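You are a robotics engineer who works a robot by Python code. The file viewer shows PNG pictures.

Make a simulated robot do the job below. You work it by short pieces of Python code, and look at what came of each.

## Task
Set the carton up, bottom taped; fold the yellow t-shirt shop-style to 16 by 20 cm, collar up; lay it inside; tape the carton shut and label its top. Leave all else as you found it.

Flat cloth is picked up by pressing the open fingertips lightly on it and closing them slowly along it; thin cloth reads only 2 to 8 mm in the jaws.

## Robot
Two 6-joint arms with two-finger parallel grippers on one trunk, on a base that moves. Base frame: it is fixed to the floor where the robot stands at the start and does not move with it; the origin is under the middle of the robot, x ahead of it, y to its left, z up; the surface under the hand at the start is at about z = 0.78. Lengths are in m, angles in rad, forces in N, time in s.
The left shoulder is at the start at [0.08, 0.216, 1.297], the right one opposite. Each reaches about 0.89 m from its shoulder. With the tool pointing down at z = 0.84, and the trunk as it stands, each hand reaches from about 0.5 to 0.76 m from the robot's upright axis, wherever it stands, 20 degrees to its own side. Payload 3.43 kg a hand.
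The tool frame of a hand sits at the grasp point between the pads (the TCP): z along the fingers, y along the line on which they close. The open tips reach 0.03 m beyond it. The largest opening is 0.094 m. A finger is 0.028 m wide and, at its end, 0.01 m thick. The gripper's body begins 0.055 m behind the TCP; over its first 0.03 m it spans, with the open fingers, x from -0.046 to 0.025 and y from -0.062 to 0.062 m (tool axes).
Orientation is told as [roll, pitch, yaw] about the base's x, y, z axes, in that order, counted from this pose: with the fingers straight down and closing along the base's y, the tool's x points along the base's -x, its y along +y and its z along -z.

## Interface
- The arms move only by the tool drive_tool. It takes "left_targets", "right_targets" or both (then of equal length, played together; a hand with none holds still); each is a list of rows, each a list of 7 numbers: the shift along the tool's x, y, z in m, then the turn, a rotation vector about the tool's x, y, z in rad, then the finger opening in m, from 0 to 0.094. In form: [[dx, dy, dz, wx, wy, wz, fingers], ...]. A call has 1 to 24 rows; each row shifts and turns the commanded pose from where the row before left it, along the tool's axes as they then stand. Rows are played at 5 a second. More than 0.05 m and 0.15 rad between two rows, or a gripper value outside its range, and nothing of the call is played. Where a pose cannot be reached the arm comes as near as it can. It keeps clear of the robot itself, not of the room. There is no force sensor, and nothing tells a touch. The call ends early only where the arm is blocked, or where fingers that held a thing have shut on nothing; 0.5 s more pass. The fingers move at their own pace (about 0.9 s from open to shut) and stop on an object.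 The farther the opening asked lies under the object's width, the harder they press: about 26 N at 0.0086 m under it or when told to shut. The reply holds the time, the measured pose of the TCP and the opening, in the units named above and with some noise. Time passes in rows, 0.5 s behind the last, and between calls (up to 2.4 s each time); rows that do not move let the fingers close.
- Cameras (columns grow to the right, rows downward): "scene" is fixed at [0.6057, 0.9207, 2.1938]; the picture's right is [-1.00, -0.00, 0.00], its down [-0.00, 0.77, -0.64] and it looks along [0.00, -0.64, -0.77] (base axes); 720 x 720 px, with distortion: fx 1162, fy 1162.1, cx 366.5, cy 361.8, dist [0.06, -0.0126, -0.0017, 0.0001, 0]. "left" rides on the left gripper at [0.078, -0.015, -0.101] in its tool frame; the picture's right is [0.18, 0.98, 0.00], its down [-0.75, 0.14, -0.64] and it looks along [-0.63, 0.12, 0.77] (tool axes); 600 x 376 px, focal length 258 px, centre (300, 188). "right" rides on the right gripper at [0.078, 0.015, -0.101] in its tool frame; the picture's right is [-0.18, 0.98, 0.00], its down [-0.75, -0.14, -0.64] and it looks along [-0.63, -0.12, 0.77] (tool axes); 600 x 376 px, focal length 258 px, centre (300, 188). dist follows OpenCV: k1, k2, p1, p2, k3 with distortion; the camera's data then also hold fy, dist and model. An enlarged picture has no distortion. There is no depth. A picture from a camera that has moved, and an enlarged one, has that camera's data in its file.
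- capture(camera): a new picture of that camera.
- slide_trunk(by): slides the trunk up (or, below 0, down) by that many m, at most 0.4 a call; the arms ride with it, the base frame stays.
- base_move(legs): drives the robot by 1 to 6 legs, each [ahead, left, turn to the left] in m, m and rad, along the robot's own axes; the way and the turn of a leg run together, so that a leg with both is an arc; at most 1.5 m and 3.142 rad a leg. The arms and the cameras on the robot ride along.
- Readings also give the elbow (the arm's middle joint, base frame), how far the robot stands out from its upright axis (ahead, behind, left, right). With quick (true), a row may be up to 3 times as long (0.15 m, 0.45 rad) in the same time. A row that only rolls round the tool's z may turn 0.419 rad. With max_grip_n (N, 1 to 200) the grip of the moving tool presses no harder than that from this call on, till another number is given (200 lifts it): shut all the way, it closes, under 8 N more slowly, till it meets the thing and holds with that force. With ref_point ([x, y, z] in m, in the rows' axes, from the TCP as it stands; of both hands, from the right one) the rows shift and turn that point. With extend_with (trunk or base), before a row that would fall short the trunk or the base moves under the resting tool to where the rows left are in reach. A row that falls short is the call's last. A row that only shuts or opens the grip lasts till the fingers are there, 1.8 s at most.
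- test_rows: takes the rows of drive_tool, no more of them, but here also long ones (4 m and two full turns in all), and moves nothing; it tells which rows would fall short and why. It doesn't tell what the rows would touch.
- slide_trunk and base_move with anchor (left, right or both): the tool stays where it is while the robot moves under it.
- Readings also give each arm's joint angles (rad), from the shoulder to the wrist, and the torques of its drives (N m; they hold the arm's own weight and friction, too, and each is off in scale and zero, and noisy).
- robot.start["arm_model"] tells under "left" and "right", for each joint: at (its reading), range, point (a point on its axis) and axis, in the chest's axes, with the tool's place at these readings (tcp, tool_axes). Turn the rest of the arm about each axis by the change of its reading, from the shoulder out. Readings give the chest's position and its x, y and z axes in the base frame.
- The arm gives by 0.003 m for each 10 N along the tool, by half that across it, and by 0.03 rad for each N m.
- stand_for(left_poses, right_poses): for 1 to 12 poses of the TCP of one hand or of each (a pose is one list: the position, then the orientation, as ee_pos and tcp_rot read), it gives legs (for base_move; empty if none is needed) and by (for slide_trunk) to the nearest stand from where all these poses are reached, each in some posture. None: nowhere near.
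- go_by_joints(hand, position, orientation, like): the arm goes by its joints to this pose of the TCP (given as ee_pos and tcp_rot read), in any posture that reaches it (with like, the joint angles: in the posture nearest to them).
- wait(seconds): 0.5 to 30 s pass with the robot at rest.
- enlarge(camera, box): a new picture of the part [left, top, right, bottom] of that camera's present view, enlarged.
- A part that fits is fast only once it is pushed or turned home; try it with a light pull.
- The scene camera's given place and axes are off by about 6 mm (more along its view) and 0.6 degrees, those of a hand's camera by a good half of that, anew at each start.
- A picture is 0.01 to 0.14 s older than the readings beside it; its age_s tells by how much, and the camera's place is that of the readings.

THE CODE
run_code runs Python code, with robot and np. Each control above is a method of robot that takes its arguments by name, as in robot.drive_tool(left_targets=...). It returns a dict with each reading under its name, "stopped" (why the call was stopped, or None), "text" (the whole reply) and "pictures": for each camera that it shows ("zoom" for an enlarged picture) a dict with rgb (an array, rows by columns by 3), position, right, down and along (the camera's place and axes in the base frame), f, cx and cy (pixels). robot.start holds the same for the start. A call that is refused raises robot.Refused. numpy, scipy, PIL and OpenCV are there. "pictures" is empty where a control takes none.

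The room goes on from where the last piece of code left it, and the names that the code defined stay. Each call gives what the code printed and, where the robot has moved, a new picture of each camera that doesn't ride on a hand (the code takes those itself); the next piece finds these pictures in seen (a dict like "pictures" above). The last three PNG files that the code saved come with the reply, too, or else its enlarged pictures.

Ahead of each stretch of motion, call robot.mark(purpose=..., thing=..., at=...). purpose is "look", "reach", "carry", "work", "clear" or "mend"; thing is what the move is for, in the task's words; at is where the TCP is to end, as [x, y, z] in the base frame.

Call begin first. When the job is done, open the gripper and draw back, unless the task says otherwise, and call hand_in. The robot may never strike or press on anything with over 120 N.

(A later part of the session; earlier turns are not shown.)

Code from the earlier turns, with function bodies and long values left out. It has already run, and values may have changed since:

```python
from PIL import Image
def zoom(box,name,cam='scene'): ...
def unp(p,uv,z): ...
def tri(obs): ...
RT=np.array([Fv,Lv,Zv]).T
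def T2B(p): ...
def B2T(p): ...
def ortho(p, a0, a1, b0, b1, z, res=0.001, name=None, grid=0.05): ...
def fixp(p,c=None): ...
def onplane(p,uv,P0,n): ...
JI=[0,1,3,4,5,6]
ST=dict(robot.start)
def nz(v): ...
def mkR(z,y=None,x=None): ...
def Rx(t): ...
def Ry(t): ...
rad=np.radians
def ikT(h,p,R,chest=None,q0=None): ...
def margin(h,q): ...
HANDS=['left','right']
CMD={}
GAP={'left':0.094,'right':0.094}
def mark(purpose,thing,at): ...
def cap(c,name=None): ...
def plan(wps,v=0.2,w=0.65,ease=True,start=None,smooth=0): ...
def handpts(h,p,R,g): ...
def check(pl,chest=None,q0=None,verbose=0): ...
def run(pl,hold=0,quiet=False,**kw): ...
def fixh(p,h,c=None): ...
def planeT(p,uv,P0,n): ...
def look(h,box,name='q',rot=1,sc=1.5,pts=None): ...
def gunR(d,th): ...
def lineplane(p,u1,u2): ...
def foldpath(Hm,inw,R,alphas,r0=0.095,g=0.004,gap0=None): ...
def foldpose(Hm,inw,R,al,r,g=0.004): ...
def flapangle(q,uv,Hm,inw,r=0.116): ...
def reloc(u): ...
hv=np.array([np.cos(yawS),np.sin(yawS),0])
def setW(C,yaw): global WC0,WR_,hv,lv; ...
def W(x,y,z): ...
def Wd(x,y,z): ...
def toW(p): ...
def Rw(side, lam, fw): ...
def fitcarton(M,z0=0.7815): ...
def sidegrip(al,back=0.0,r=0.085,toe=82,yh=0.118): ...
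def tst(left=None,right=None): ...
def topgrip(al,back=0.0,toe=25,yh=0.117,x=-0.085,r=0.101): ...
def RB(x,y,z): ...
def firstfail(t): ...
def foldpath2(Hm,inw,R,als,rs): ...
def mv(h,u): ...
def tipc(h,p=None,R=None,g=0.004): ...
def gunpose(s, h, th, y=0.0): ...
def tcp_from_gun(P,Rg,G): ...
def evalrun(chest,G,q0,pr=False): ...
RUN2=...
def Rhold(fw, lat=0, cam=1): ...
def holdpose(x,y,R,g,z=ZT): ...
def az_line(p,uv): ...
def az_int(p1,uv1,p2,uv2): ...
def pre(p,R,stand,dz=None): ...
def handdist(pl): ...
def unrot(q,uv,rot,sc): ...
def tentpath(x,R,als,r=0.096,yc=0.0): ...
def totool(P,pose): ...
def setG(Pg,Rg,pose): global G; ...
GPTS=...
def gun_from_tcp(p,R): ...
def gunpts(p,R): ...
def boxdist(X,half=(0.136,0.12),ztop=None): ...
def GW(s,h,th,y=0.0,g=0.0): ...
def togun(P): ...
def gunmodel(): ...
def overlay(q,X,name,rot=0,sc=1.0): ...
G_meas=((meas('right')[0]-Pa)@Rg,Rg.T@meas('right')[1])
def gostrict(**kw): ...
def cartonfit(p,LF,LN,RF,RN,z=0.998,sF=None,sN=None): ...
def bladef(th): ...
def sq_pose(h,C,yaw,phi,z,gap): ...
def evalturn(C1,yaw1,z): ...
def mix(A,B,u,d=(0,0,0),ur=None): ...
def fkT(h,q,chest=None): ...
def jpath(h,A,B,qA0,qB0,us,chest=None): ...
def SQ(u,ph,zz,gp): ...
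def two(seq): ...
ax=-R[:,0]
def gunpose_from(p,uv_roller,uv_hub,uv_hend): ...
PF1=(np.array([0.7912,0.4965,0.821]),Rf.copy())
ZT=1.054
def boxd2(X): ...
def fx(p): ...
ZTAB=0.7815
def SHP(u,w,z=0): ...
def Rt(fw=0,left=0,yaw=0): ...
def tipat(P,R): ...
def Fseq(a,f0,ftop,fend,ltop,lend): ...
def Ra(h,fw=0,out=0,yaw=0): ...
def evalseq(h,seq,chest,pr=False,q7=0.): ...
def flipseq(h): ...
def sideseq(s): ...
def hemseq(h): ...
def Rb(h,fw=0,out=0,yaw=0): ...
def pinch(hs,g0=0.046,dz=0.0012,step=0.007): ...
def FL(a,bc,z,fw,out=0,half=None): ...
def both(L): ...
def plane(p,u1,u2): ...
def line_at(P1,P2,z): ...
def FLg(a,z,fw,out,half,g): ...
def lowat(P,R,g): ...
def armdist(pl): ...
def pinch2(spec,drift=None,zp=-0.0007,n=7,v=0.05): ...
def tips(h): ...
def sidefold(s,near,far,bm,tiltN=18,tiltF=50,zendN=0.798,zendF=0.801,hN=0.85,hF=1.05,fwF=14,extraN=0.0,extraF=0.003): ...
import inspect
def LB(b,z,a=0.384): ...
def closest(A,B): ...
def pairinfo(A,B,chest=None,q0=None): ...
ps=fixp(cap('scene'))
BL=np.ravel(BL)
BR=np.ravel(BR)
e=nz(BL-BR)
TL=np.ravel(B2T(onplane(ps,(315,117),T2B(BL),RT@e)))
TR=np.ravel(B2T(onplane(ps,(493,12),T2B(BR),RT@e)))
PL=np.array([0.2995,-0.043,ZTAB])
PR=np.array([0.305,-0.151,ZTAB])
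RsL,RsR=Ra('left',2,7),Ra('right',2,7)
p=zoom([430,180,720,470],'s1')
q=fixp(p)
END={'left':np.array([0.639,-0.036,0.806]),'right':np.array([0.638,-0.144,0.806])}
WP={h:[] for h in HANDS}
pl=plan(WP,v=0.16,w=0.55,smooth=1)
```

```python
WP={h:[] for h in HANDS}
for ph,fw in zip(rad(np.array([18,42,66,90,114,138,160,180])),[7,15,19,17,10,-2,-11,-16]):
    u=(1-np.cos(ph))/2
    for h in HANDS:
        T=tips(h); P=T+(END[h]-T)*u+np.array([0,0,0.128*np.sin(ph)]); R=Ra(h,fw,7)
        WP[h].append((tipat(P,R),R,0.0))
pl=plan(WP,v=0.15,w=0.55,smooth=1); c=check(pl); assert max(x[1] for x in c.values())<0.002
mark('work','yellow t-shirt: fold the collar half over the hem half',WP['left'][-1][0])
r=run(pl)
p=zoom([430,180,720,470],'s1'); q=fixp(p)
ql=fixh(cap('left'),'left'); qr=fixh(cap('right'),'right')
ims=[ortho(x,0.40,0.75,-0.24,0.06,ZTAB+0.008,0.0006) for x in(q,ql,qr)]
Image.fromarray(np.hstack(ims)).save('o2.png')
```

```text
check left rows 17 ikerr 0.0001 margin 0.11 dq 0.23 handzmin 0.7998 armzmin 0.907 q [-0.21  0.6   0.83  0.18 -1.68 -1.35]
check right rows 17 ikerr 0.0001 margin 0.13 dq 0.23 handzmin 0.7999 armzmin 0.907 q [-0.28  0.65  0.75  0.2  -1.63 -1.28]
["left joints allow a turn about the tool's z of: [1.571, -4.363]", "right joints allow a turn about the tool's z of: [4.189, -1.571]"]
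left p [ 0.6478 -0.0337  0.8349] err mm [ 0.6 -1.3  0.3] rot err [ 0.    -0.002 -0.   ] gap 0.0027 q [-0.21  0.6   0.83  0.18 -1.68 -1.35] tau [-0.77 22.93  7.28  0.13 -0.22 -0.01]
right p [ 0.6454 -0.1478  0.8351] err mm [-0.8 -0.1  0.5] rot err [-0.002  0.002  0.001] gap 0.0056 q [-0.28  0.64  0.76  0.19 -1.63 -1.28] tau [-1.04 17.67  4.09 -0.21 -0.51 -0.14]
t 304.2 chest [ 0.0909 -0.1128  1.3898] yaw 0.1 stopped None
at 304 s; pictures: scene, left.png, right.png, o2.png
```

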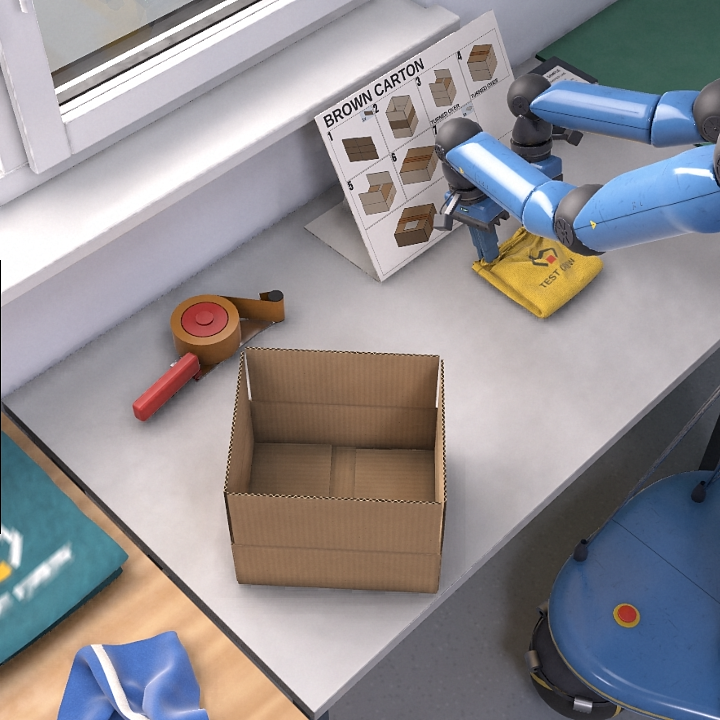

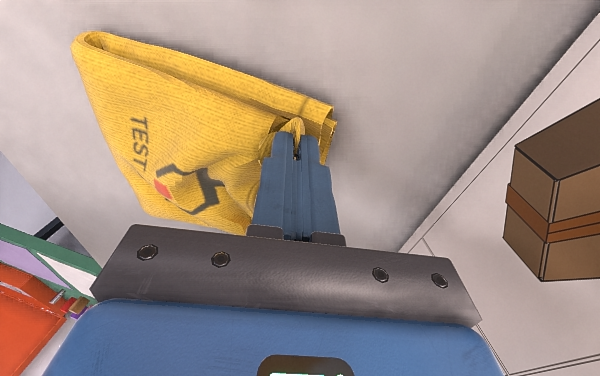

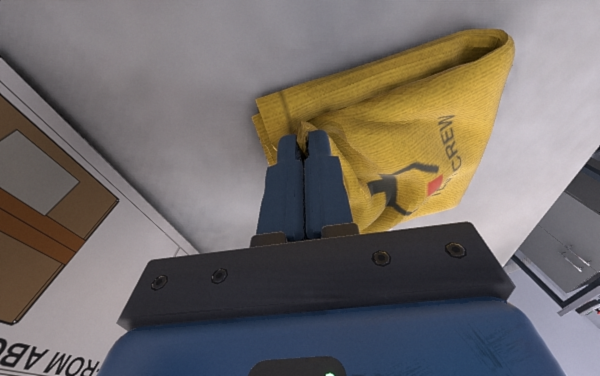

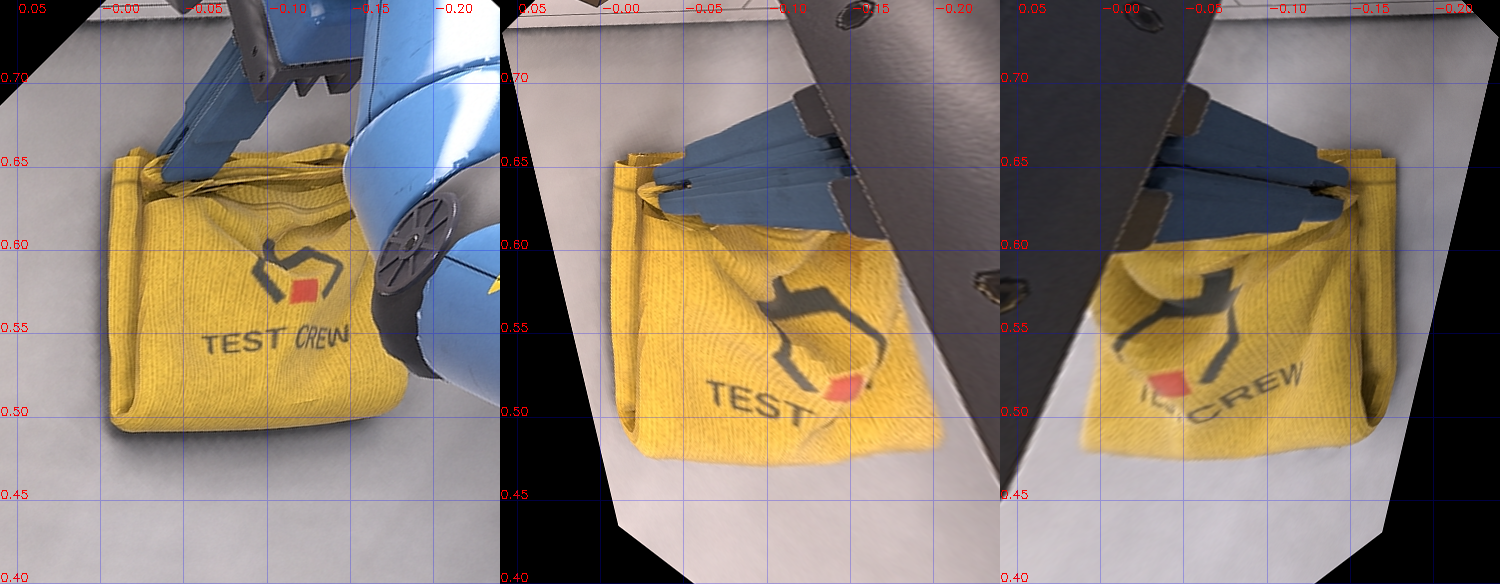

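```python
print(robot.start['text'][:1500] if 'text' in robot.start else robot.start.keys())
print(ST.get('trunk travel'), [k for k in ST.keys()])
gO=0.034
def TP(h,a,z,fw,g,db=0): R=Ra(h,fw,7); return (tipat([a,END[h][1]+db,z],R),R,g)
seq=[(0.640,0.808,-16,gO),(0.643,0.808,-15,gO),(0.652,0.807,-13,gO),(0.668,0.805,-9,gO),(0.686,0.803,-5,gO),(0.702,0.803,-1,gO),(0.712,0.815,2,gO),(0.706,0.84,4,gO)]
plA={h:[TP(h,*x) for x in seq] for h in HANDS}
RpL=Ra('left',4,0)
hovL=(lowat(np.array([0.495,-0.092,0.865]),RpL,0.05),RpL,0.05)
RpR=Ra('right',14,12); hovR=(np.array([0.50,-0.27,0.93]),RpR,0.034)
st={h:plA[h][-1] for h in HANDS}
G0=dict(GAP); GAP['left'],GAP['right']=gO,gO
Lw2=[mix(st['left'],hovL,0.12,(0,0.005,0.025),0.1),mix(st['left'],hovL,0.6,(0,0.015,0.022),0.5),hovL]
Rw2=[mix(st['right'],hovR,0.15,(0,-0.01,0.02)),mix(st['right'],hovR,0.6,(0,-0.015,0.015)),hovR]
plB=plan({'left':Lw2,'right':Rw2},v=0.2,w=0.7,start=st,smooth=1)
GAP.update(G0)
plAB={h:plA[h]+plB[h] for h in HANDS}
c=check(plAB); print(armdist(plAB))
```

```text
t: 0.0
left_ee_pos: [0.6099, 0.194, 0.8917]
left_tcp_rot: [0.0, 0.002, 0.0]
left_finger_gap: 0.094
left_joint angles: [-0.042, 0.557, 0.0, 1.41, 0.0, -1.969, 0.04]
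left_joint torques: [-0.35, 23.3, -1.58, 7.15, 0.0, 0.03, 0.06]
left_elbow: [0.303, 0.206, 1.009]
right_ee_pos: [0.5877, -0.2542, 0.8915]
right_tcp_rot: [0.0, 0.0, 0.0]
right_finger_gap: 0.094
right_joint angles: [0.075, 0.497, 0.0, 1.511, 0.0, -2.007, -0.075]
right_joint torques: [-0.73, 16.62, -2.01, 4.35, -0.27, -0.23, -0.12]
right_elbow: [0.285, -0.231, 0.996]
trunk travel left (down, up): [-0.628, 0.212]
robot x, y, heading: [-0.0009, 0.0017, 0.002]
stands out: [0.66, 0.33, 0.3, 0.32]
chest position: [0.0004, -0.0, 1.2965]
chest axes: [[1.0, 0.0, -0.0003], [0.0, 1.0, 0.0], [0.0003, 0.0, 1.0]]
None ['stopped', 'text', 't', 'left_ee_pos', 'left_tcp_rot', 'left_finger_gap', 'left_joint angles', 'left_joint torques', 'left_elbow', 'right_ee_pos', 'right_tcp_rot', 'right_finger_gap', 'right_joint angles', 'right_joint torques', 'right_elbow', 'trunk travel left (down, up)', 'robot x, y, heading', 'stands out', 'chest position', 'chest axes', 'pictures', 'arm_model', "left joints allow a turn about the tool's z of", "right joints allow a turn about the tool's z of", 'stopped in row 9 (left hand)', 'stopped in row 7 (right hand)']
check left rows 16 ikerr 0.0001 margin 0.15 dq 0.19 handzmin 0.7989 armzmin 0.909 q [-0.57  0.04  1.87 -0.04 -1.86 -1.02]
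check right rows 16 ikerr 0.0001 margin 0.25 dq 0.20 handzmin 0.7989 armzmin 0.909 q [-0.05 -0.17  2.16  0.2  -1.74 -1.48]
[0.037 0.037 0.037 0.037 0.037 0.037 0.037 0.037 0.049 0.064 0.079 0.092 0.102 0.104 0.101 0.099]
at 304 s; pictures: none, as the robot has not moved
```

```python
mark('clear','yellow t-shirt: let go of the shoulders and smooth them',plA['left'][-1][0])
r=run(plA,quiet=True)
if not r['stopped']:
    mark('reach','folded t-shirt: fold edge',hovL[0])
    r=run(plB)
p=zoom([450,170,630,350],'s1'); q=fixp(p)
ql=fixh(cap('left'),'left'); qr=fixh(cap('right'),'right')
ims=[ortho(x,0.42,0.75,-0.24,0.06,ZTAB+0.010,0.0006) for x in(q,ql,qr)]
Image.fromarray(np.hstack(ims)).save('o2.png')
```

```text
["left joints allow a turn about the tool's z of: [1.571, -4.363]", "right joints allow a turn about the tool's z of: [4.189, -1.571]"]
["left joints allow a turn about the tool's z of: [1.92, -4.014]", "right joints allow a turn about the tool's z of: [4.363, -1.396]"]
left p [ 0.493  -0.0927  0.8976] err mm [ 0.1 -0.7  0.4] rot err [ 0.002 -0.002  0.   ] gap 0.0497 q [-0.57  0.04  1.87 -0.04 -1.86 -1.02] tau [-1.16 13.06  7.02  0.03  0.1   0.13]
right p [ 0.499  -0.2697  0.9304] err mm [-1.   0.3  0.4] rot err [ 0.001 -0.003  0.001] gap 0.0335 q [-0.05 -0.17  2.17  0.2  -1.74 -1.48] tau [-1.01  5.78  5.13 -0.17  0.03 -0.1 ]
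t 308.5 chest [ 0.0908 -0.1128  1.3898] yaw 0.1 stopped None
at 309 s; pictures: scene, left.png, right.png, o2.png
```

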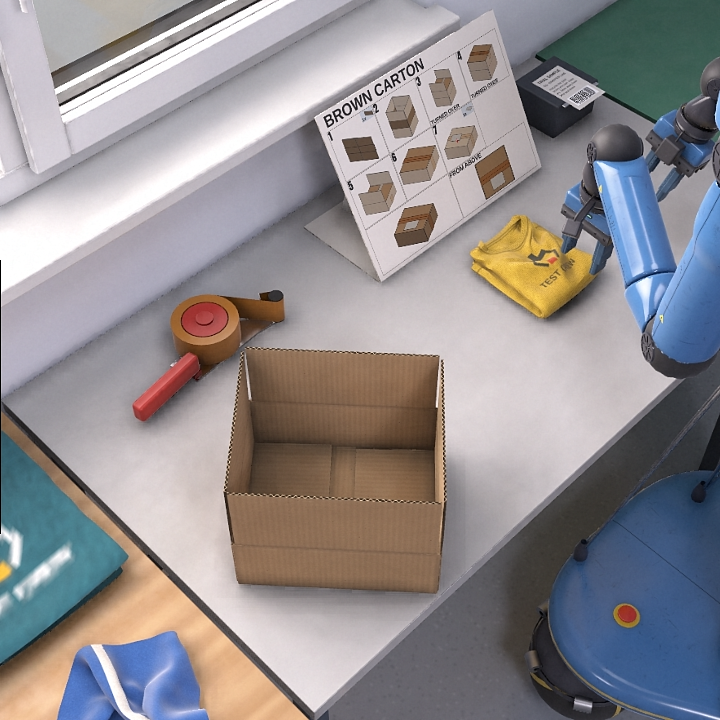

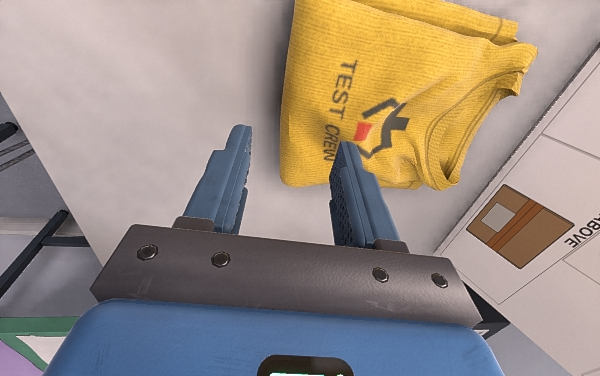

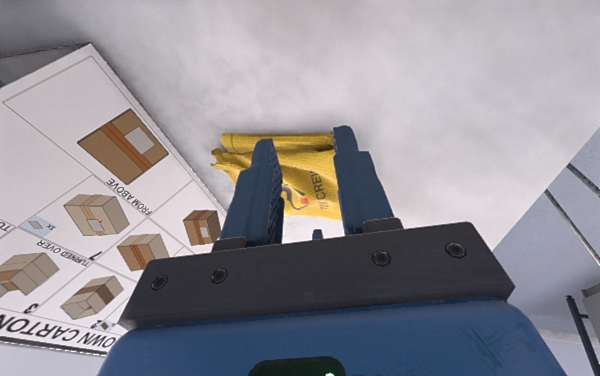

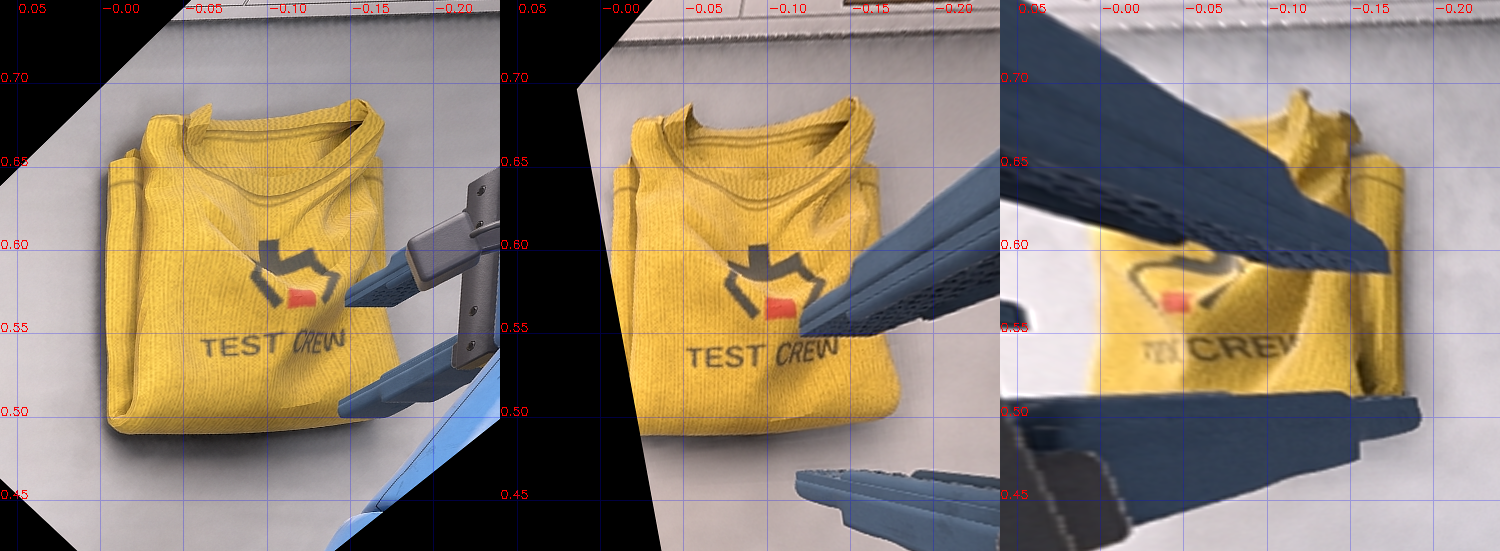

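```python
p=zoom([460,195,610,345],'s1'); q=fixp(p)
qL=look('left',[250,0,560,200],'h1',rot=0,sc=1.6)
qR=look('right',[200,110,360,230],'h2',rot=0,sc=1.6)
```

```text
at 309 s; pictures: s1.png, h1.png, h2.png
```

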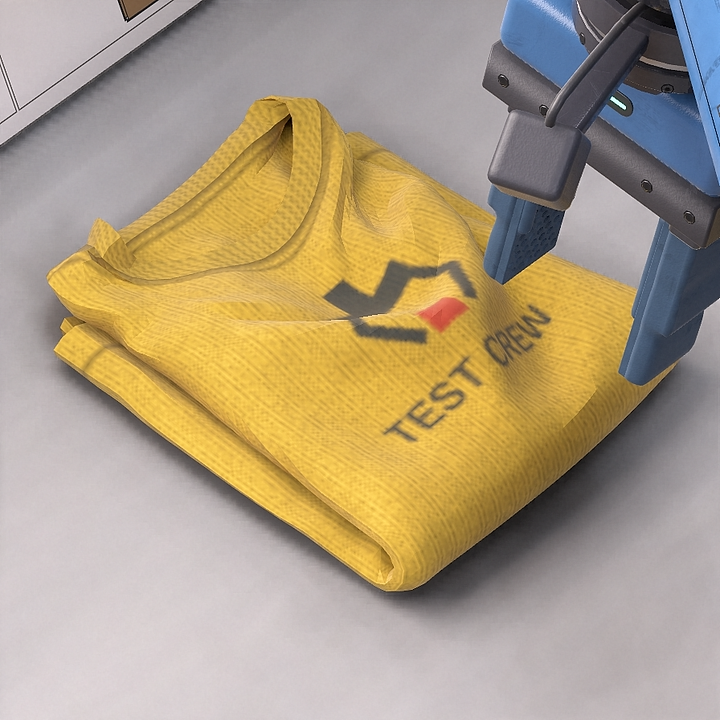

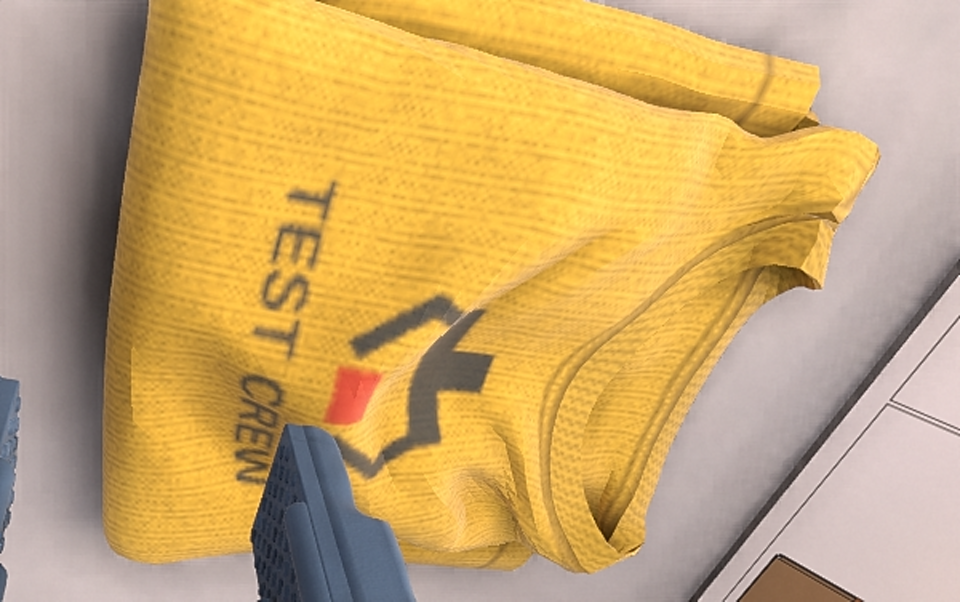

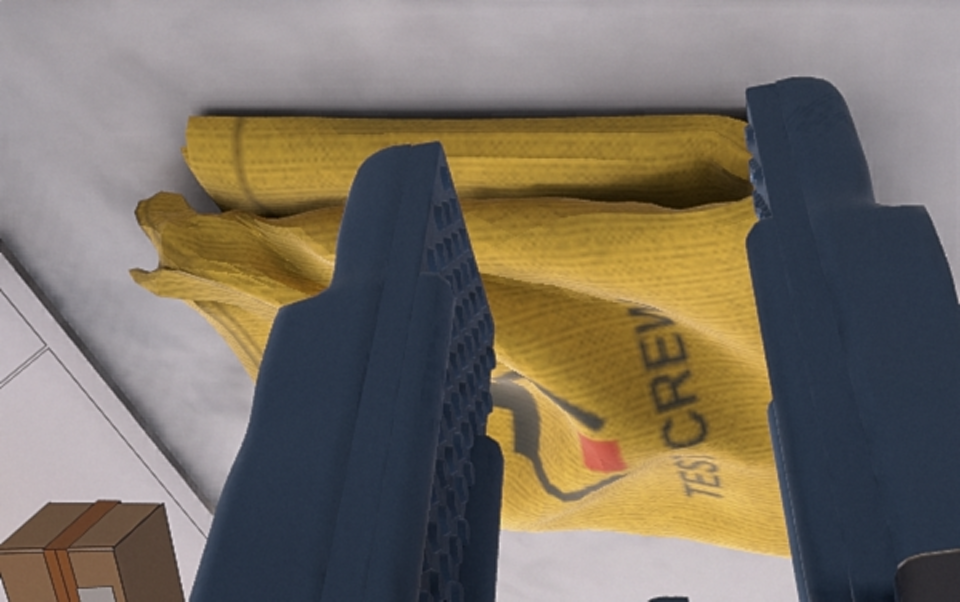

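```python
def T3(*obs):
    X,e=tri(list(obs)); return np.round(B2T(X),4),np.round(e,4)
uL=lambda uv:(qL,unrot(qL,uv,0,1.6)); uR=lambda uv:(qR,unrot(qR,uv,0,1.6))
print('hem left',T3((q,(55,350)),uL((819,66))))
print('hem right',T3((q,(352,132)),uL((515,569)),uR((190,117))))
print('red',T3((q,(441,315)),uL((353,396)),uR((602,454))))
print('collar R tip',T3((q,(270,97)),uL((640,548)),uR((130,272))))
print('collar L tip',T3((q,(97,219)),uL((823,288))))
print('shoulder L',T3((q,(48,276)),uL((880,153))))
print('T',T3((q,(410,444)),uL((287,196))))
pc=zoom([200,320,480,600],'s1'); qc=fixp(pc)
print(ST['trunk travel left (down, up)'])
```

```text
hem left (array([ 0.6529, -0.0081,  0.7878]), array([0.0015, 0.0015]))
hem right (array([ 0.6584, -0.1732,  0.7828]), array([0.0021, 0.0005, 0.0017]))
red (array([ 0.5529, -0.0929,  0.8226]), array([0.0004, 0.0006, 0.0008]))
collar R tip (array([ 0.6774, -0.1423,  0.8079]), array([0.0018, 0.0023, 0.0011]))
collar L tip (array([ 0.6767, -0.0525,  0.8057]), array([0.0014, 0.0014]))
shoulder L (array([ 0.6706, -0.0216,  0.8018]), array([0.0019, 0.0019]))
T (array([ 0.5283, -0.0538,  0.8032]), array([0.0014, 0.0014]))
[-0.721, 0.119]
at 309 s; pictures: s1.png
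```

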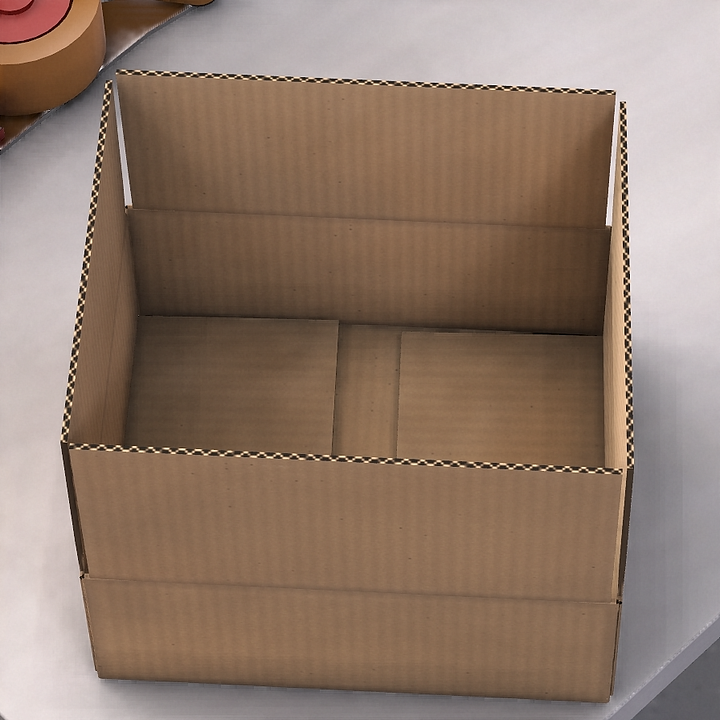

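```python
print(WC0,np.degrees(np.arctan2(hv[1],hv[0])),ZT)
cartonfit(qc,(68,446),(622,471),(118,72),(615,93),z=1.0)
cartonfit(qc,(65,441),(630,464),(109,83),(623,102),z=1.0)
for uv,z in [((98,678),ZTAB),((610,701),ZTAB),((80,575),0.884),((622,602),0.884),((126,207),0.884),((611,227),0.884),((338,321),ZTAB+0.008),((402,333),ZTAB+0.008),((140,316),ZTAB+0.008),((603,336),ZTAB+0.008)]:
    print(uv,toW(B2T(unp(qc,uv,z))[0]).round(4))
print(RUN2); print(G_meas); print(PF1)
```

```text
[0.446 0.484 0.   ] 44.3 1.054
[0.1274 0.1165 1.    ]
[-0.1367  0.1187  1.    ]
[ 0.13   -0.1199  1.    ]
[-0.1323 -0.1171  1.    ]
centre [-0.0029 -0.0005  1.    ] long dir -0.54 short dir 0.85
[0.1292 0.1137 1.    ]
[-0.1405  0.1146  1.    ]
[ 0.1339 -0.112   1.    ]
[-0.1365 -0.1111  1.    ]
centre [-0.0035  0.0013  1.    ] long dir -0.19 short dir 1.10
(98, 678) [0.1313 0.1182 0.7815]
(610, 701) [-0.1412  0.1196  0.7815]
(80, 575) [0.1319 0.1172 0.884 ]
(622, 602) [-0.1425  0.1205  0.884 ]
(126, 207) [ 0.1348 -0.1205  0.884 ]
(611, 227) [-0.1356 -0.1186  0.884 ]
(338, 321) [ 0.0182 -0.1162  0.7895]
(402, 333) [-0.0194 -0.1094  0.7895]
(140, 316) [ 0.1333 -0.1146  0.7895]
(603, 336) [-0.1355 -0.1125  0.7895]
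[(-0.024, -0.047, 90), (-0.012, -0.047, 90), (-0.012, 0, 88), (0, 0.012, 85), (0.08, 0.012, 78), (0.15, 0.012, 70), (0.21, 0.012, 55), (0.272, 0.012, 42), (0.284, 0, 38), (0.284, -0.05, 38), (0.284, -0.05, 62)]
(array([-0.1921,  0.0331,  0.012 ]), array([[-0.9056, -0.0001, -0.4241],
       [-0.0001,  1.    , -0.    ],
       [ 0.4241,  0.    , -0.9056]]))
(array([0.7912, 0.4965, 0.821 ]), array([[-0.1741,  0.9814, -0.0812],
       [ 0.8894,  0.1921,  0.4147],
       [ 0.4226,  0.    , -0.9063]]))
at 309 s; pictures: none, as the robot has not moved
```

```python
C2=W(-0.003,0.0,0)[:2]; yaw2=rad(44.0); setW(C2,yaw2); ZH=0.884; ZT=0.888; print(C2)
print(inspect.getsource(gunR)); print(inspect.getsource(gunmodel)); print(np.round(GPTS.min(0),3),np.round(GPTS.max(0),3),len(GPTS))
G=G_meas
for s,h,th in [(-0.006,-0.044,90),(0.02,0.008,86),(0.27,0.007,43),(0.282,-0.06,38),(0.282,-0.065,28),(0.282,-0.065,20),(0.282,-0.055,55)]:
    p,R,_=GW(s,h,th); X=gunpts(p,R); H=handpts('right',p,R,0.026)
    print((s,h,th),'tcp',toW(p).round(3),'z',(WR_.T@R[:,2]).round(2),'gun zmin %.3f'%X[:,2].min(),'hand zmin %.3f'%H[:,2].min())
import matplotlib; matplotlib.use('Agg'); import matplotlib.pyplot as plt
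fig,ax=plt.subplots(figsize=(10,6))
for s,h,th in [(-0.006,-0.044,90),(0.14,0.007,65),(0.282,-0.065,28),(0.282,-0.055,55)]:
    p,R,_=GW(s,h,th); X=toW(gunpts(p,R)); ax.plot(X[:,0],X[:,2],'.',ms=3); ax.plot(*toW(p)[[0,2]],'k+')
ax.plot([-0.137,-0.137,0.137,0.137],[ZTAB,ZT,ZT,ZTAB],'k'); ax.axhline(ZTAB); ax.set_aspect('equal'); fig.savefig('g.png',dpi=80)
```

```text
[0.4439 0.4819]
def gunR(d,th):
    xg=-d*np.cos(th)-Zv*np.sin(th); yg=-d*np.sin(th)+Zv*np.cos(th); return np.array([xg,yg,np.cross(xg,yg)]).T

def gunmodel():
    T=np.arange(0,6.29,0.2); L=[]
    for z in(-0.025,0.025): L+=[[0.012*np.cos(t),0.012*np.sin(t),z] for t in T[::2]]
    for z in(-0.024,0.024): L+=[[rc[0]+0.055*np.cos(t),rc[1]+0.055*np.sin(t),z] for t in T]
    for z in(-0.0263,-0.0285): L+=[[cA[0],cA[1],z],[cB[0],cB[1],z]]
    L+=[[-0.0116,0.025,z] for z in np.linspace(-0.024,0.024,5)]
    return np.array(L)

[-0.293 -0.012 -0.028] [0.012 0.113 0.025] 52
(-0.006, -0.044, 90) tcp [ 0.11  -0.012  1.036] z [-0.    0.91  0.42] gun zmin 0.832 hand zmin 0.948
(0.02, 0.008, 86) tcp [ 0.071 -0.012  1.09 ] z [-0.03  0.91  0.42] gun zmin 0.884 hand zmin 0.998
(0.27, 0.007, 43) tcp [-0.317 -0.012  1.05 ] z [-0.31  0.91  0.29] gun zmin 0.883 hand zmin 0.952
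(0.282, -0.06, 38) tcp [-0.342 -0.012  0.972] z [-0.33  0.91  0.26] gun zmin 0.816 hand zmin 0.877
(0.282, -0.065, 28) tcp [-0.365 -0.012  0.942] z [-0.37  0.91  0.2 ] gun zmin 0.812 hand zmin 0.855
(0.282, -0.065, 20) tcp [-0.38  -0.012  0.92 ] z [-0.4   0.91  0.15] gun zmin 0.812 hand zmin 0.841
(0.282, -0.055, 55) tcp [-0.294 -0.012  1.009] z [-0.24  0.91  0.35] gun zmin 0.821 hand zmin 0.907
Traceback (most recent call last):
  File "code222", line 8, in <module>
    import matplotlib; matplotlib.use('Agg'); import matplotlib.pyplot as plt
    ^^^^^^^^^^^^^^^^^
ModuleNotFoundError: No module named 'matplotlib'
at 309 s; pictures: none, as the robot has not moved
```

```python
def RW(fw=0,left=0,jaws='x',cam='left'):
    """W frame: tool down, pointing +x by fw, +y by left; cam: side on which the camera stands"""
    x={'left':(0,1,0),'right':(0,-1,0),'near':(-1,0,0),'far':(1,0,0)}[cam]
    return WR_@Ry(-rad(fw))@Rx(rad(left))@mkR([0,0,-1],x=x)
PH={}
PH['lay']=[('left',tipat(W(x,-0.005,z),RW(fw)),RW(fw)) for x,z,fw in[(0.085,1.19,32),(0.09,1.05,15),(0.09,0.96,8),(0.03,0.86,4),(-0.04,0.805,0),(-0.075,0.805,0)]]
PH['flapL']=[('left',tipat(W(x,0.025,z),RW(fw,6)),RW(fw,6)) for x,z,fw in[(0.10,1.02,10),(0.095,0.975,8),(0.03,0.945,4),(0,0.885,0)]]+[('left',tipat(W(0.0,y,z),RW(fw,0,cam='near')),RW(fw,0,cam='near')) for y,z,fw in[(0.08,1.02,25),(0.08,0.975,30),(0,0.885,42)]]
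PH['flapR']=[('right',tipat(W(x,y,z),R),R) for x,y,z,R in[(-0.16,-0.04,0.975,RW(35,10,cam='right')),(-0.085,-0.04,0.885,RW(35,10,cam='right')),(-0.06,-0.14,0.975,RW(25,40,cam='near')),(-0.06,-0.04,0.888,RW(25,40,cam='near'))]]
PH['fetch']=[('right',PF1[0]+[0,0,dz],PF1[1]) for dz in(0.1,0)]
RUN3=[(-0.024,-0.047,90),(-0.006,-0.044,90),(0.006,0.007,87),(0.08,0.007,78),(0.15,0.007,68),(0.21,0.007,52),(0.272,0.007,36),(0.282,-0.01,28),(0.282,-0.065,28),(0.282,-0.055,55)]
PH['tape']=[('right',)+GW(*x)[:2] for x in RUN3]
PH['hold']=[('left',tipat(W(0,y,0.885),R),R) for y,R in[(0,RW(42,0,cam='near')),(0.08,RW(20,-42,cam='near'))]]
def evalph(seq,chest,pr=False):
    q=None; we=0; mm=9; ez=9
    for h,p,R in seq:
        if q is None:
            best=None
            for q7 in(0,-1.5,1.5):
                c_=ikT(h,p,R,chest,np.array([0,0.3,0,1.6,0,-1.3,q7]))
                if best is None or c_[1]<best[1]-1e-3: best=c_
                if best[1]<1e-3: break
            q,e,J=best
        else: q,e,J=ikT(h,p,R,chest,q)
        we=max(we,e); mm=min(mm,margin(h,q))
        arm=np.array([J[2]+(J[4]-J[2])*t for t in np.linspace(0,1,6)]); arm=arm[arm[:,0]>0.19]
        if len(arm): ez=min(ez,arm[:,2].min())
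        if pr: print('  ',h,toW(p).round(3),q[JI].round(2),round(e,3),'elb',toW(J[2]).round(2),'wr',toW(J[4]).round(2))
        if we>0.02 and not pr: break
    return we,mm,ez
import time; t0=time.time()
for stand in [(0.09,0.08,65),(0.09,0.12,55),(0.06,0.12,44)]:
    print(stand)
    for k,seq in PH.items():
        print('  %-6s'%k,' '.join('%.2f:%s'%(z,('%.2f/%.2f'%r[1:] if r[0]<0.002 else '   --    ')) for z in(1.15,1.2,1.25,1.3,1.35,1.4,1.45,1.5) for r in[evalph(seq,(stand[0],stand[1],z,rad(stand[2])))]))
print(time.time()-t0)
```

```text
(0.09, 0.08, 65)
  lay    1.15:   --     1.20:   --     1.25:   --     1.30:   --     1.35:0.05/1.04 1.40:0.14/1.04 1.45:0.24/1.04 1.50:   --    
  flapL  1.15:   --     1.20:   --     1.25:   --     1.30:   --     1.35:0.11/1.04 1.40:0.24/1.06 1.45:0.38/1.06 1.50:   --    
  flapR  1.15:   --     1.20:   --     1.25:   --     1.30:   --     1.35:   --     1.40:0.06/1.04 1.45:0.20/1.05 1.50:0.35/1.05
  fetch  1.15:0.09/0.93 1.20:0.18/0.97 1.25:0.28/1.01 1.30:0.40/1.01 1.35:   --     1.40:   --     1.45:   --     1.50:   --    
  tape   1.15:   --     1.20:   --     1.25:0.08/0.89 1.30:0.21/0.90 1.35:0.19/0.90 1.40:   --     1.45:   --     1.50:   --    
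  hold   1.15:0.09/0.93 1.20:0.18/0.99 1.25:0.27/1.00 1.30:0.37/1.02 1.35:0.48/1.04 1.40:0.59/1.05 1.45:0.71/1.05 1.50:0.73/1.05
(0.09, 0.12, 55)
  lay    1.15:   --     1.20:   --     1.25:   --     1.30:   --     1.35:   --     1.40:0.01/1.04 1.45:0.12/1.04 1.50:0.23/1.04
  flapL  1.15:   --     1.20:   --     1.25:   --     1.30:   --     1.35:   --     1.40:0.12/1.05 1.45:0.26/1.06 1.50:0.40/1.06
  flapR  1.15:   --     1.20:   --     1.25:   --     1.30:   --     1.35:   --     1.40:0.06/1.04 1.45:0.20/1.05 1.50:0.35/1.05
  fetch  1.15:0.10/0.94 1.20:0.19/0.98 1.25:0.30/1.01 1.30:0.42/1.01 1.35:   --     1.40:   --     1.45:   --     1.50:   --    
  tape   1.15:   --     1.20:   --     1.25:0.08/0.89 1.30:0.15/0.90 1.35:0.13/0.90 1.40:   --     1.45:   --     1.50:   --    
  hold   1.15:0.03/0.92 1.20:0.13/0.98 1.25:0.23/1.00 1.30:0.34/1.01 1.35:0.45/1.03 1.40:0.56/1.05 1.45:0.68/1.05 1.50:0.80/1.05
(0.06, 0.12, 44)
  lay    1.15:   --     1.20:   --     1.25:   --     1.30:   --     1.35:   --     1.40:   --     1.45:0.08/1.04 1.50:0.20/1.04
  flapL  1.15:   --     1.20:   --     1.25:   --     1.30:   --     1.35:   --     1.40:0.09/1.05 1.45:0.21/1.06 1.50:0.35/1.06
  flapR  1.15:   --     1.20:   --     1.25:   --     1.30:   --     1.35:0.02/0.99 1.40:0.14/1.04 1.45:0.27/1.05 1.50:0.42/1.05
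  fetch  1.15:0.31/1.01 1.20:   --     1.25:   --     1.30:   --     1.35:   --     1.40:   --     1.45:   --     1.50:   --    
  tape   1.15:   --     1.20:0.05/0.84 1.25:0.13/0.89 1.30:0.11/0.90 1.35:   --     1.40:   --     1.45:   --     1.50:   --    
  hold   1.15:0.02/0.92 1.20:0.12/0.98 1.25:0.23/0.99 1.30:0.34/1.01 1.35:0.45/1.03 1.40:0.57/1.05 1.45:0.68/1.05 1.50:0.80/1.05
2.56728458404541
at 309 s; pictures: none, as the robot has not moved
```

```python
S2=(0.09,0.10,1.47,rad(60))
for k in('lay','flapL','flapR'): print(k,np.round(evalph(PH[k],S2),3))
for k in('fetch','tape','hold'): print(k,np.round(evalph(PH[k],(0.09,0.10,1.30,rad(60))),3))
Rp=Ra('left',7,0); gp=0.042
PP=np.array([0.4835+gp/2,-0.091,ZTAB])
print(np.round(lowat(PP,Rp,gp),4))
mark('reach','folded t-shirt: pinch the fold edge',PP+[0,0,0.03])
r=pinch2({'left':(PP,Rp,gp)},drift={'left':(0.014,0,-0.001)},zp=0.0003,n=4,v=0.04)
p=zoom([460,195,610,345],'s1'); q=fixp(p)
qL=look('left',[180,0,560,240],'h1',rot=0,sc=1.4)
qR=look('right',[200,110,400,240],'h2',rot=0,sc=1.4)
```

```text
lay [0.    0.221 1.04 ]
flapL [0.    0.389 1.06 ]
flapR [0.    0.258 1.051]
fetch [0.    0.41  1.007]
tape [0.    0.185 0.902]
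hold [0.    0.354 1.016]
[ 0.5008 -0.091   0.8148]
check left rows 13 ikerr 0.0000 margin 0.21 dq 0.06 handzmin 0.7813 armzmin 0.891 q [-0.55  0.05  1.6  -0.06 -1.55 -1.03]
["left joints allow a turn about the tool's z of: [1.92, -4.014]"]
left p [ 0.5149 -0.0925  0.8163] err mm [ 0.1 -1.5  1.6] rot err [-0.002 -0.007  0.001] gap 0.0059 q [-0.55  0.04  1.61 -0.06 -1.54 -1.02] tau [-0.61 10.57  5.72 -0.12  0.36  0.08]
right p [ 0.4991 -0.2696  0.9305] err mm [-0.9  0.4  0.5] rot err [ 0.001 -0.001  0.001] gap 0.0335 q [-0.06 -0.17  2.17  0.2  -1.74 -1.48] tau [-0.9   6.    4.67 -0.13  0.07 -0.17]
t 311.2 chest [ 0.0905 -0.1129  1.3898] yaw 0.1 stopped None
at 311 s; pictures: scene, s1.png, h1.png, h2.png
```

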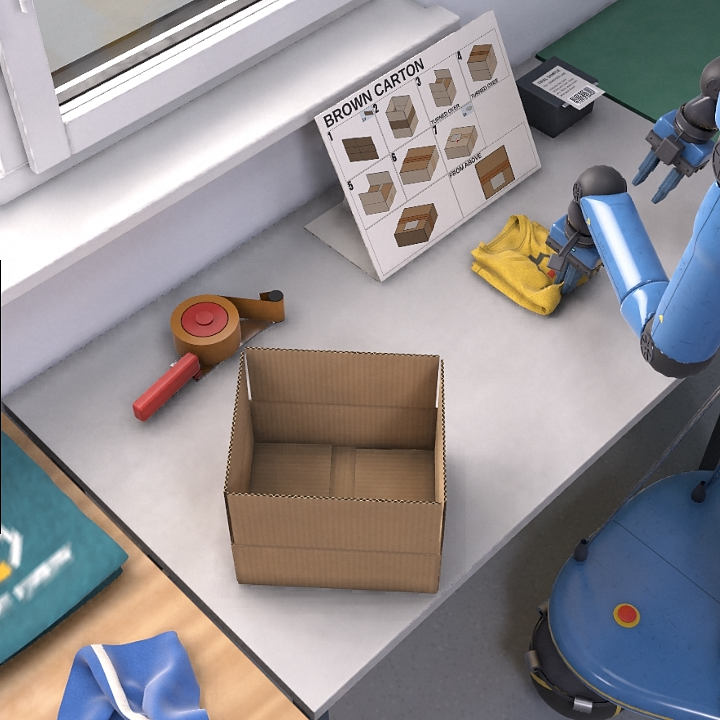

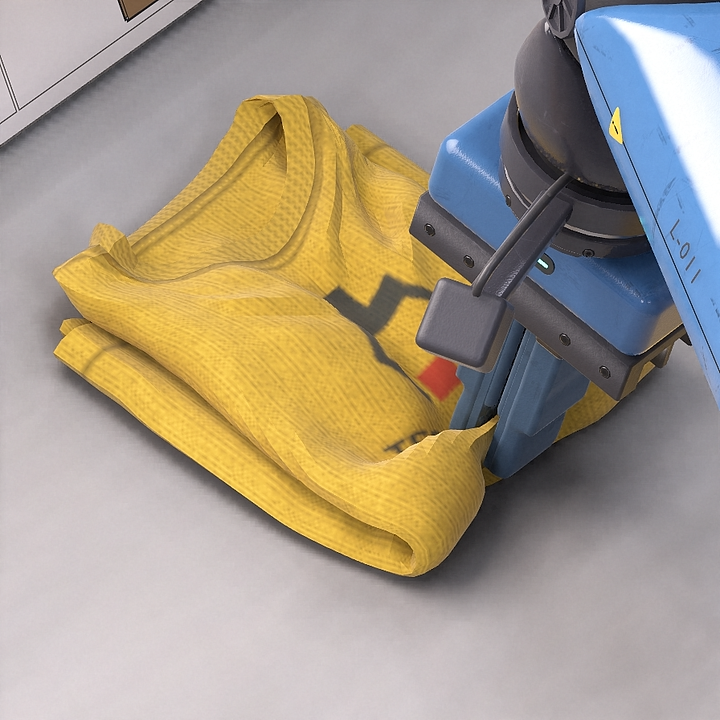

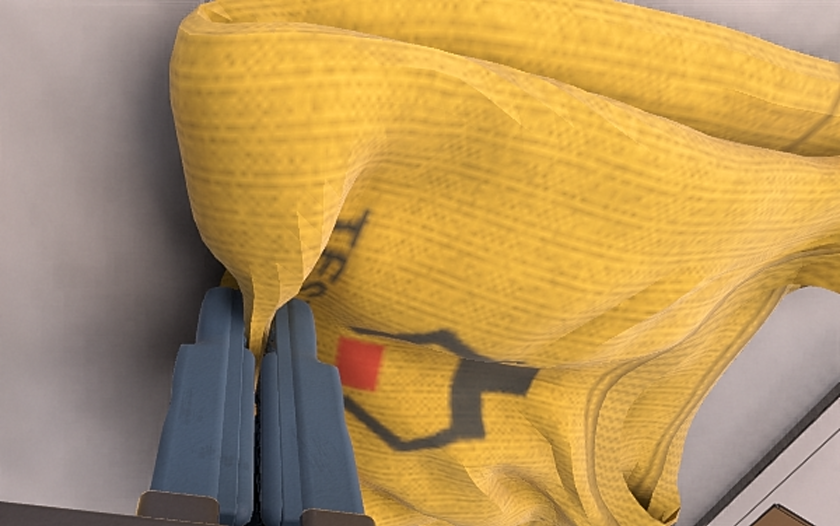

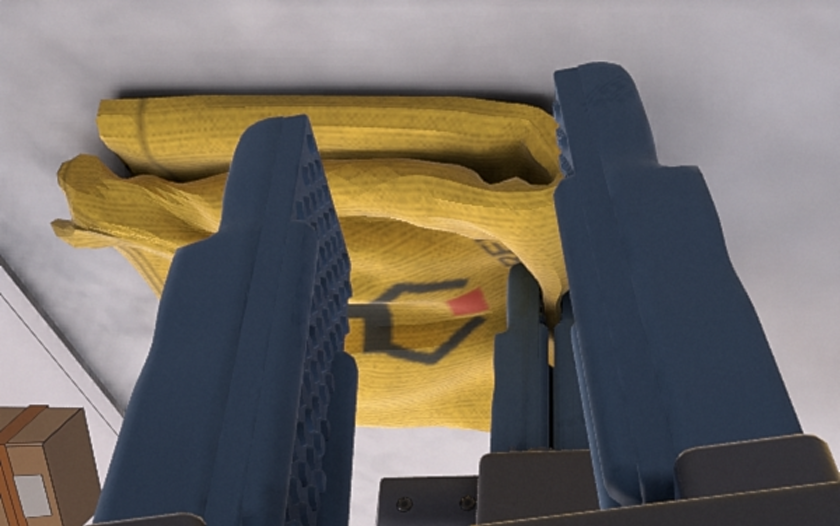

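```python
Rc_=RW(28); carry=pre(tipat(W(0.075,-0.004,1.20),Rc_),Rc_,S2)
Rwt=RW(35,10,cam='right'); waitR=pre(tipat(W(-0.205,-0.13,1.035),Rwt),Rwt,S2)
print(carry[0].round(3),carry[1].round(2)); print(waitR[0].round(3),waitR[1].round(2))
def LP(a,b,z,R): return (tipat([a,b,z],R),R,0.0)
Tc=carry[0]+0.03*carry[1][:,2]
Lw=[LP(0.527,-0.091,0.83,Ra('left',10,0)),LP(0.56,-0.092,0.89,Ra('left',14,0)),LP(0.615,-0.10,0.955,Ra('left',18,0)),(mix(LP(0.615,-0.10,0.955,Ra('left',18,0)),carry+(0.0,),0.55,(0.01,0.025,0.0))),carry+(0.0,)]
A=CMD['right']+(GAP['right'],); B=waitR+(0.004,)
Rw_=[mix(A,B,u) for u in(0.12,0.32,0.58,0.85,1)]
pl=plan({'left':Lw,'right':Rw_},v=[0.12,0.16,0.18,0.18,0.16],w=0.5,smooth=1); c=check(pl,verbose=3); print(armdist(pl))
```

```text
[ 0.656 -0.248  1.147] [[ 0.27  0.85  0.45]
 [ 0.96 -0.24 -0.13]
 [ 0.    0.47 -0.88]]
[ 0.348 -0.297  0.979] [[-0.17 -0.79  0.59]
 [-0.97  0.22  0.01]
 [-0.14 -0.57 -0.81]]
   left 0 [ 0.517 -0.091  0.829] q [-0.55  0.05  1.65 -0.07 -1.58 -1.03] e0.000 elb [0.22 0.08 1.03] wr [ 0.49 -0.09  1.03]
   left 3 [ 0.543 -0.092  0.899] q [-0.54  0.09  1.81 -0.11 -1.71 -1.06] e0.000 elb [0.23 0.07 1.03] wr [ 0.5  -0.09  1.1 ]
   left 6 [ 0.599 -0.102  0.978] q [-0.51  0.25  1.84 -0.15 -1.81 -1.12] e0.000 elb [0.28 0.04 1.05] wr [ 0.54 -0.1   1.17]
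   left 9 [ 0.636 -0.148  1.057] q [-0.55  0.43  1.82 -0.16 -1.88 -1.22] e0.000 elb [0.33 0.01 1.08] wr [ 0.56 -0.14  1.25]
   left 12 [ 0.651 -0.213  1.119] q [-0.64  0.6   1.73 -0.19 -1.9  -1.25] e0.000 elb [ 0.36 -0.04  1.11] wr [ 0.56 -0.19  1.3 ]
   left 14 [ 0.656 -0.248  1.147] q [-0.69  0.68  1.66 -0.2  -1.89 -1.26] e0.000 elb [ 0.37 -0.06  1.13] wr [ 0.56 -0.22  1.33]
check left rows 15 ikerr 0.0000 margin 0.11 dq 0.06 handzmin 0.7975 armzmin 0.906 q [-0.69  0.68  1.66 -0.2  -1.89 -1.26]
   right 0 [ 0.494 -0.271  0.932] q [-0.06 -0.19  2.19  0.19 -1.73 -1.48] e0.000 elb [ 0.14 -0.33  1.03] wr [ 0.44 -0.31  1.13]
   right 3 [ 0.461 -0.277  0.942] q [-0.08 -0.33  2.32  0.14 -1.64 -1.42] e0.000 elb [ 0.09 -0.33  1.03] wr [ 0.39 -0.31  1.13]
   right 6 [ 0.416 -0.285  0.957] q [-0.13 -0.54  2.48  0.05 -1.46 -1.32] e0.000 elb [ 0.02 -0.35  1.06] wr [ 0.32 -0.31  1.14]
   right 9 [ 0.378 -0.291  0.969] q [-0.25 -0.73  2.57 -0.08 -1.28 -1.15] e0.000 elb [-0.04 -0.38  1.09] wr [ 0.27 -0.3   1.14]
   right 12 [ 0.357 -0.295  0.976] q [-0.38 -0.84  2.57 -0.21 -1.18 -0.96] e0.019 elb [-0.06 -0.42  1.12] wr [ 0.24 -0.3   1.13]
   right 14 [ 0.348 -0.297  0.979] q [-0.48 -0.88  2.57 -0.29 -1.16 -0.83] e0.025 elb [-0.06 -0.45  1.13] wr [ 0.23 -0.3   1.13]
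check right rows 15 ikerr 0.0249 margin 0.00 dq 0.07 handzmin 0.8939 armzmin 1.003 q [-0.48 -0.88  2.57 -0.29 -1.16 -0.83]
[0.107 0.105 0.106 0.111 0.108 0.116 0.132 0.15  0.167 0.176 0.174 0.168 0.162 0.158 0.155]
at 311 s; pictures: none, as the robot has not moved
```

```python
Rwt=RW(32,12,cam='right'); waitR=pre(tipat(W(-0.15,-0.205,0.995),Rwt),Rwt,S2); B=waitR+(0.004,)
Rw_=[mix(A,B,u) for u in(0.12,0.32,0.58,0.85,1)]
pl=plan({'left':Lw,'right':Rw_},v=[0.11,0.15,0.17,0.17,0.15],w=0.5,smooth=1); c=check(pl); print(armdist(pl),waitR[0].round(3))
assert max(x[1] for x in c.values())<0.002
mark('carry','folded t-shirt',W(0.075,0,1.22))
r=run(pl)
p=zoom([470,0,720,250],'s1'); q=fixp(p)
qL=fixh(cap('left'),'left'); qR=fixh(cap('right'),'right')
```

```text
check left rows 16 ikerr 0.0000 margin 0.11 dq 0.06 handzmin 0.7963 armzmin 0.904 q [-0.69  0.68  1.66 -0.2  -1.89 -1.26]
check right rows 16 ikerr 0.0001 margin 0.12 dq 0.07 handzmin 0.8925 armzmin 0.997 q [ 0.62 -0.68  2.45  0.39 -1.32 -1.99]
[0.111 0.113 0.12  0.129 0.137 0.147 0.164 0.178 0.19  0.203 0.216 0.223 0.227 0.232 0.238 0.24 ] [ 0.381 -0.385  0.94 ]
["right hand out of reach, approached as far as the arm can: row 10 (row 10: the arm would meet the robot's body; short by 0.009 m and 0.017 rad)", "left joints allow a turn about the tool's z of: [1.745, -4.189]", "right joints allow a turn about the tool's z of: [4.538, -1.222]"]
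left p [ 0.6309 -0.137   1.0411] err mm [ -25.1  111.3 -105.5] rot err [0.013 0.117 0.178] gap 0.0047 q [-0.54  0.4   1.82 -0.16 -1.87 -1.2 ] tau [-0.64 20.14  7.08 -0.21  0.46  0.03]
right p [ 0.4177 -0.3503  0.9368] err mm [36.3 35.1 -3.1] rot err [0.014 0.099 0.087] gap 0.0115 q [ 0.29 -0.55  2.41  0.25 -1.43 -1.7 ] tau [-0.03  0.46  4.85 -0.1   0.15 -0.17]
t 314.3 chest [ 0.0916 -0.113   1.3898] yaw 0.1 stopped None
at 315 s; pictures: scene, s1.png, left.png, right.png
```

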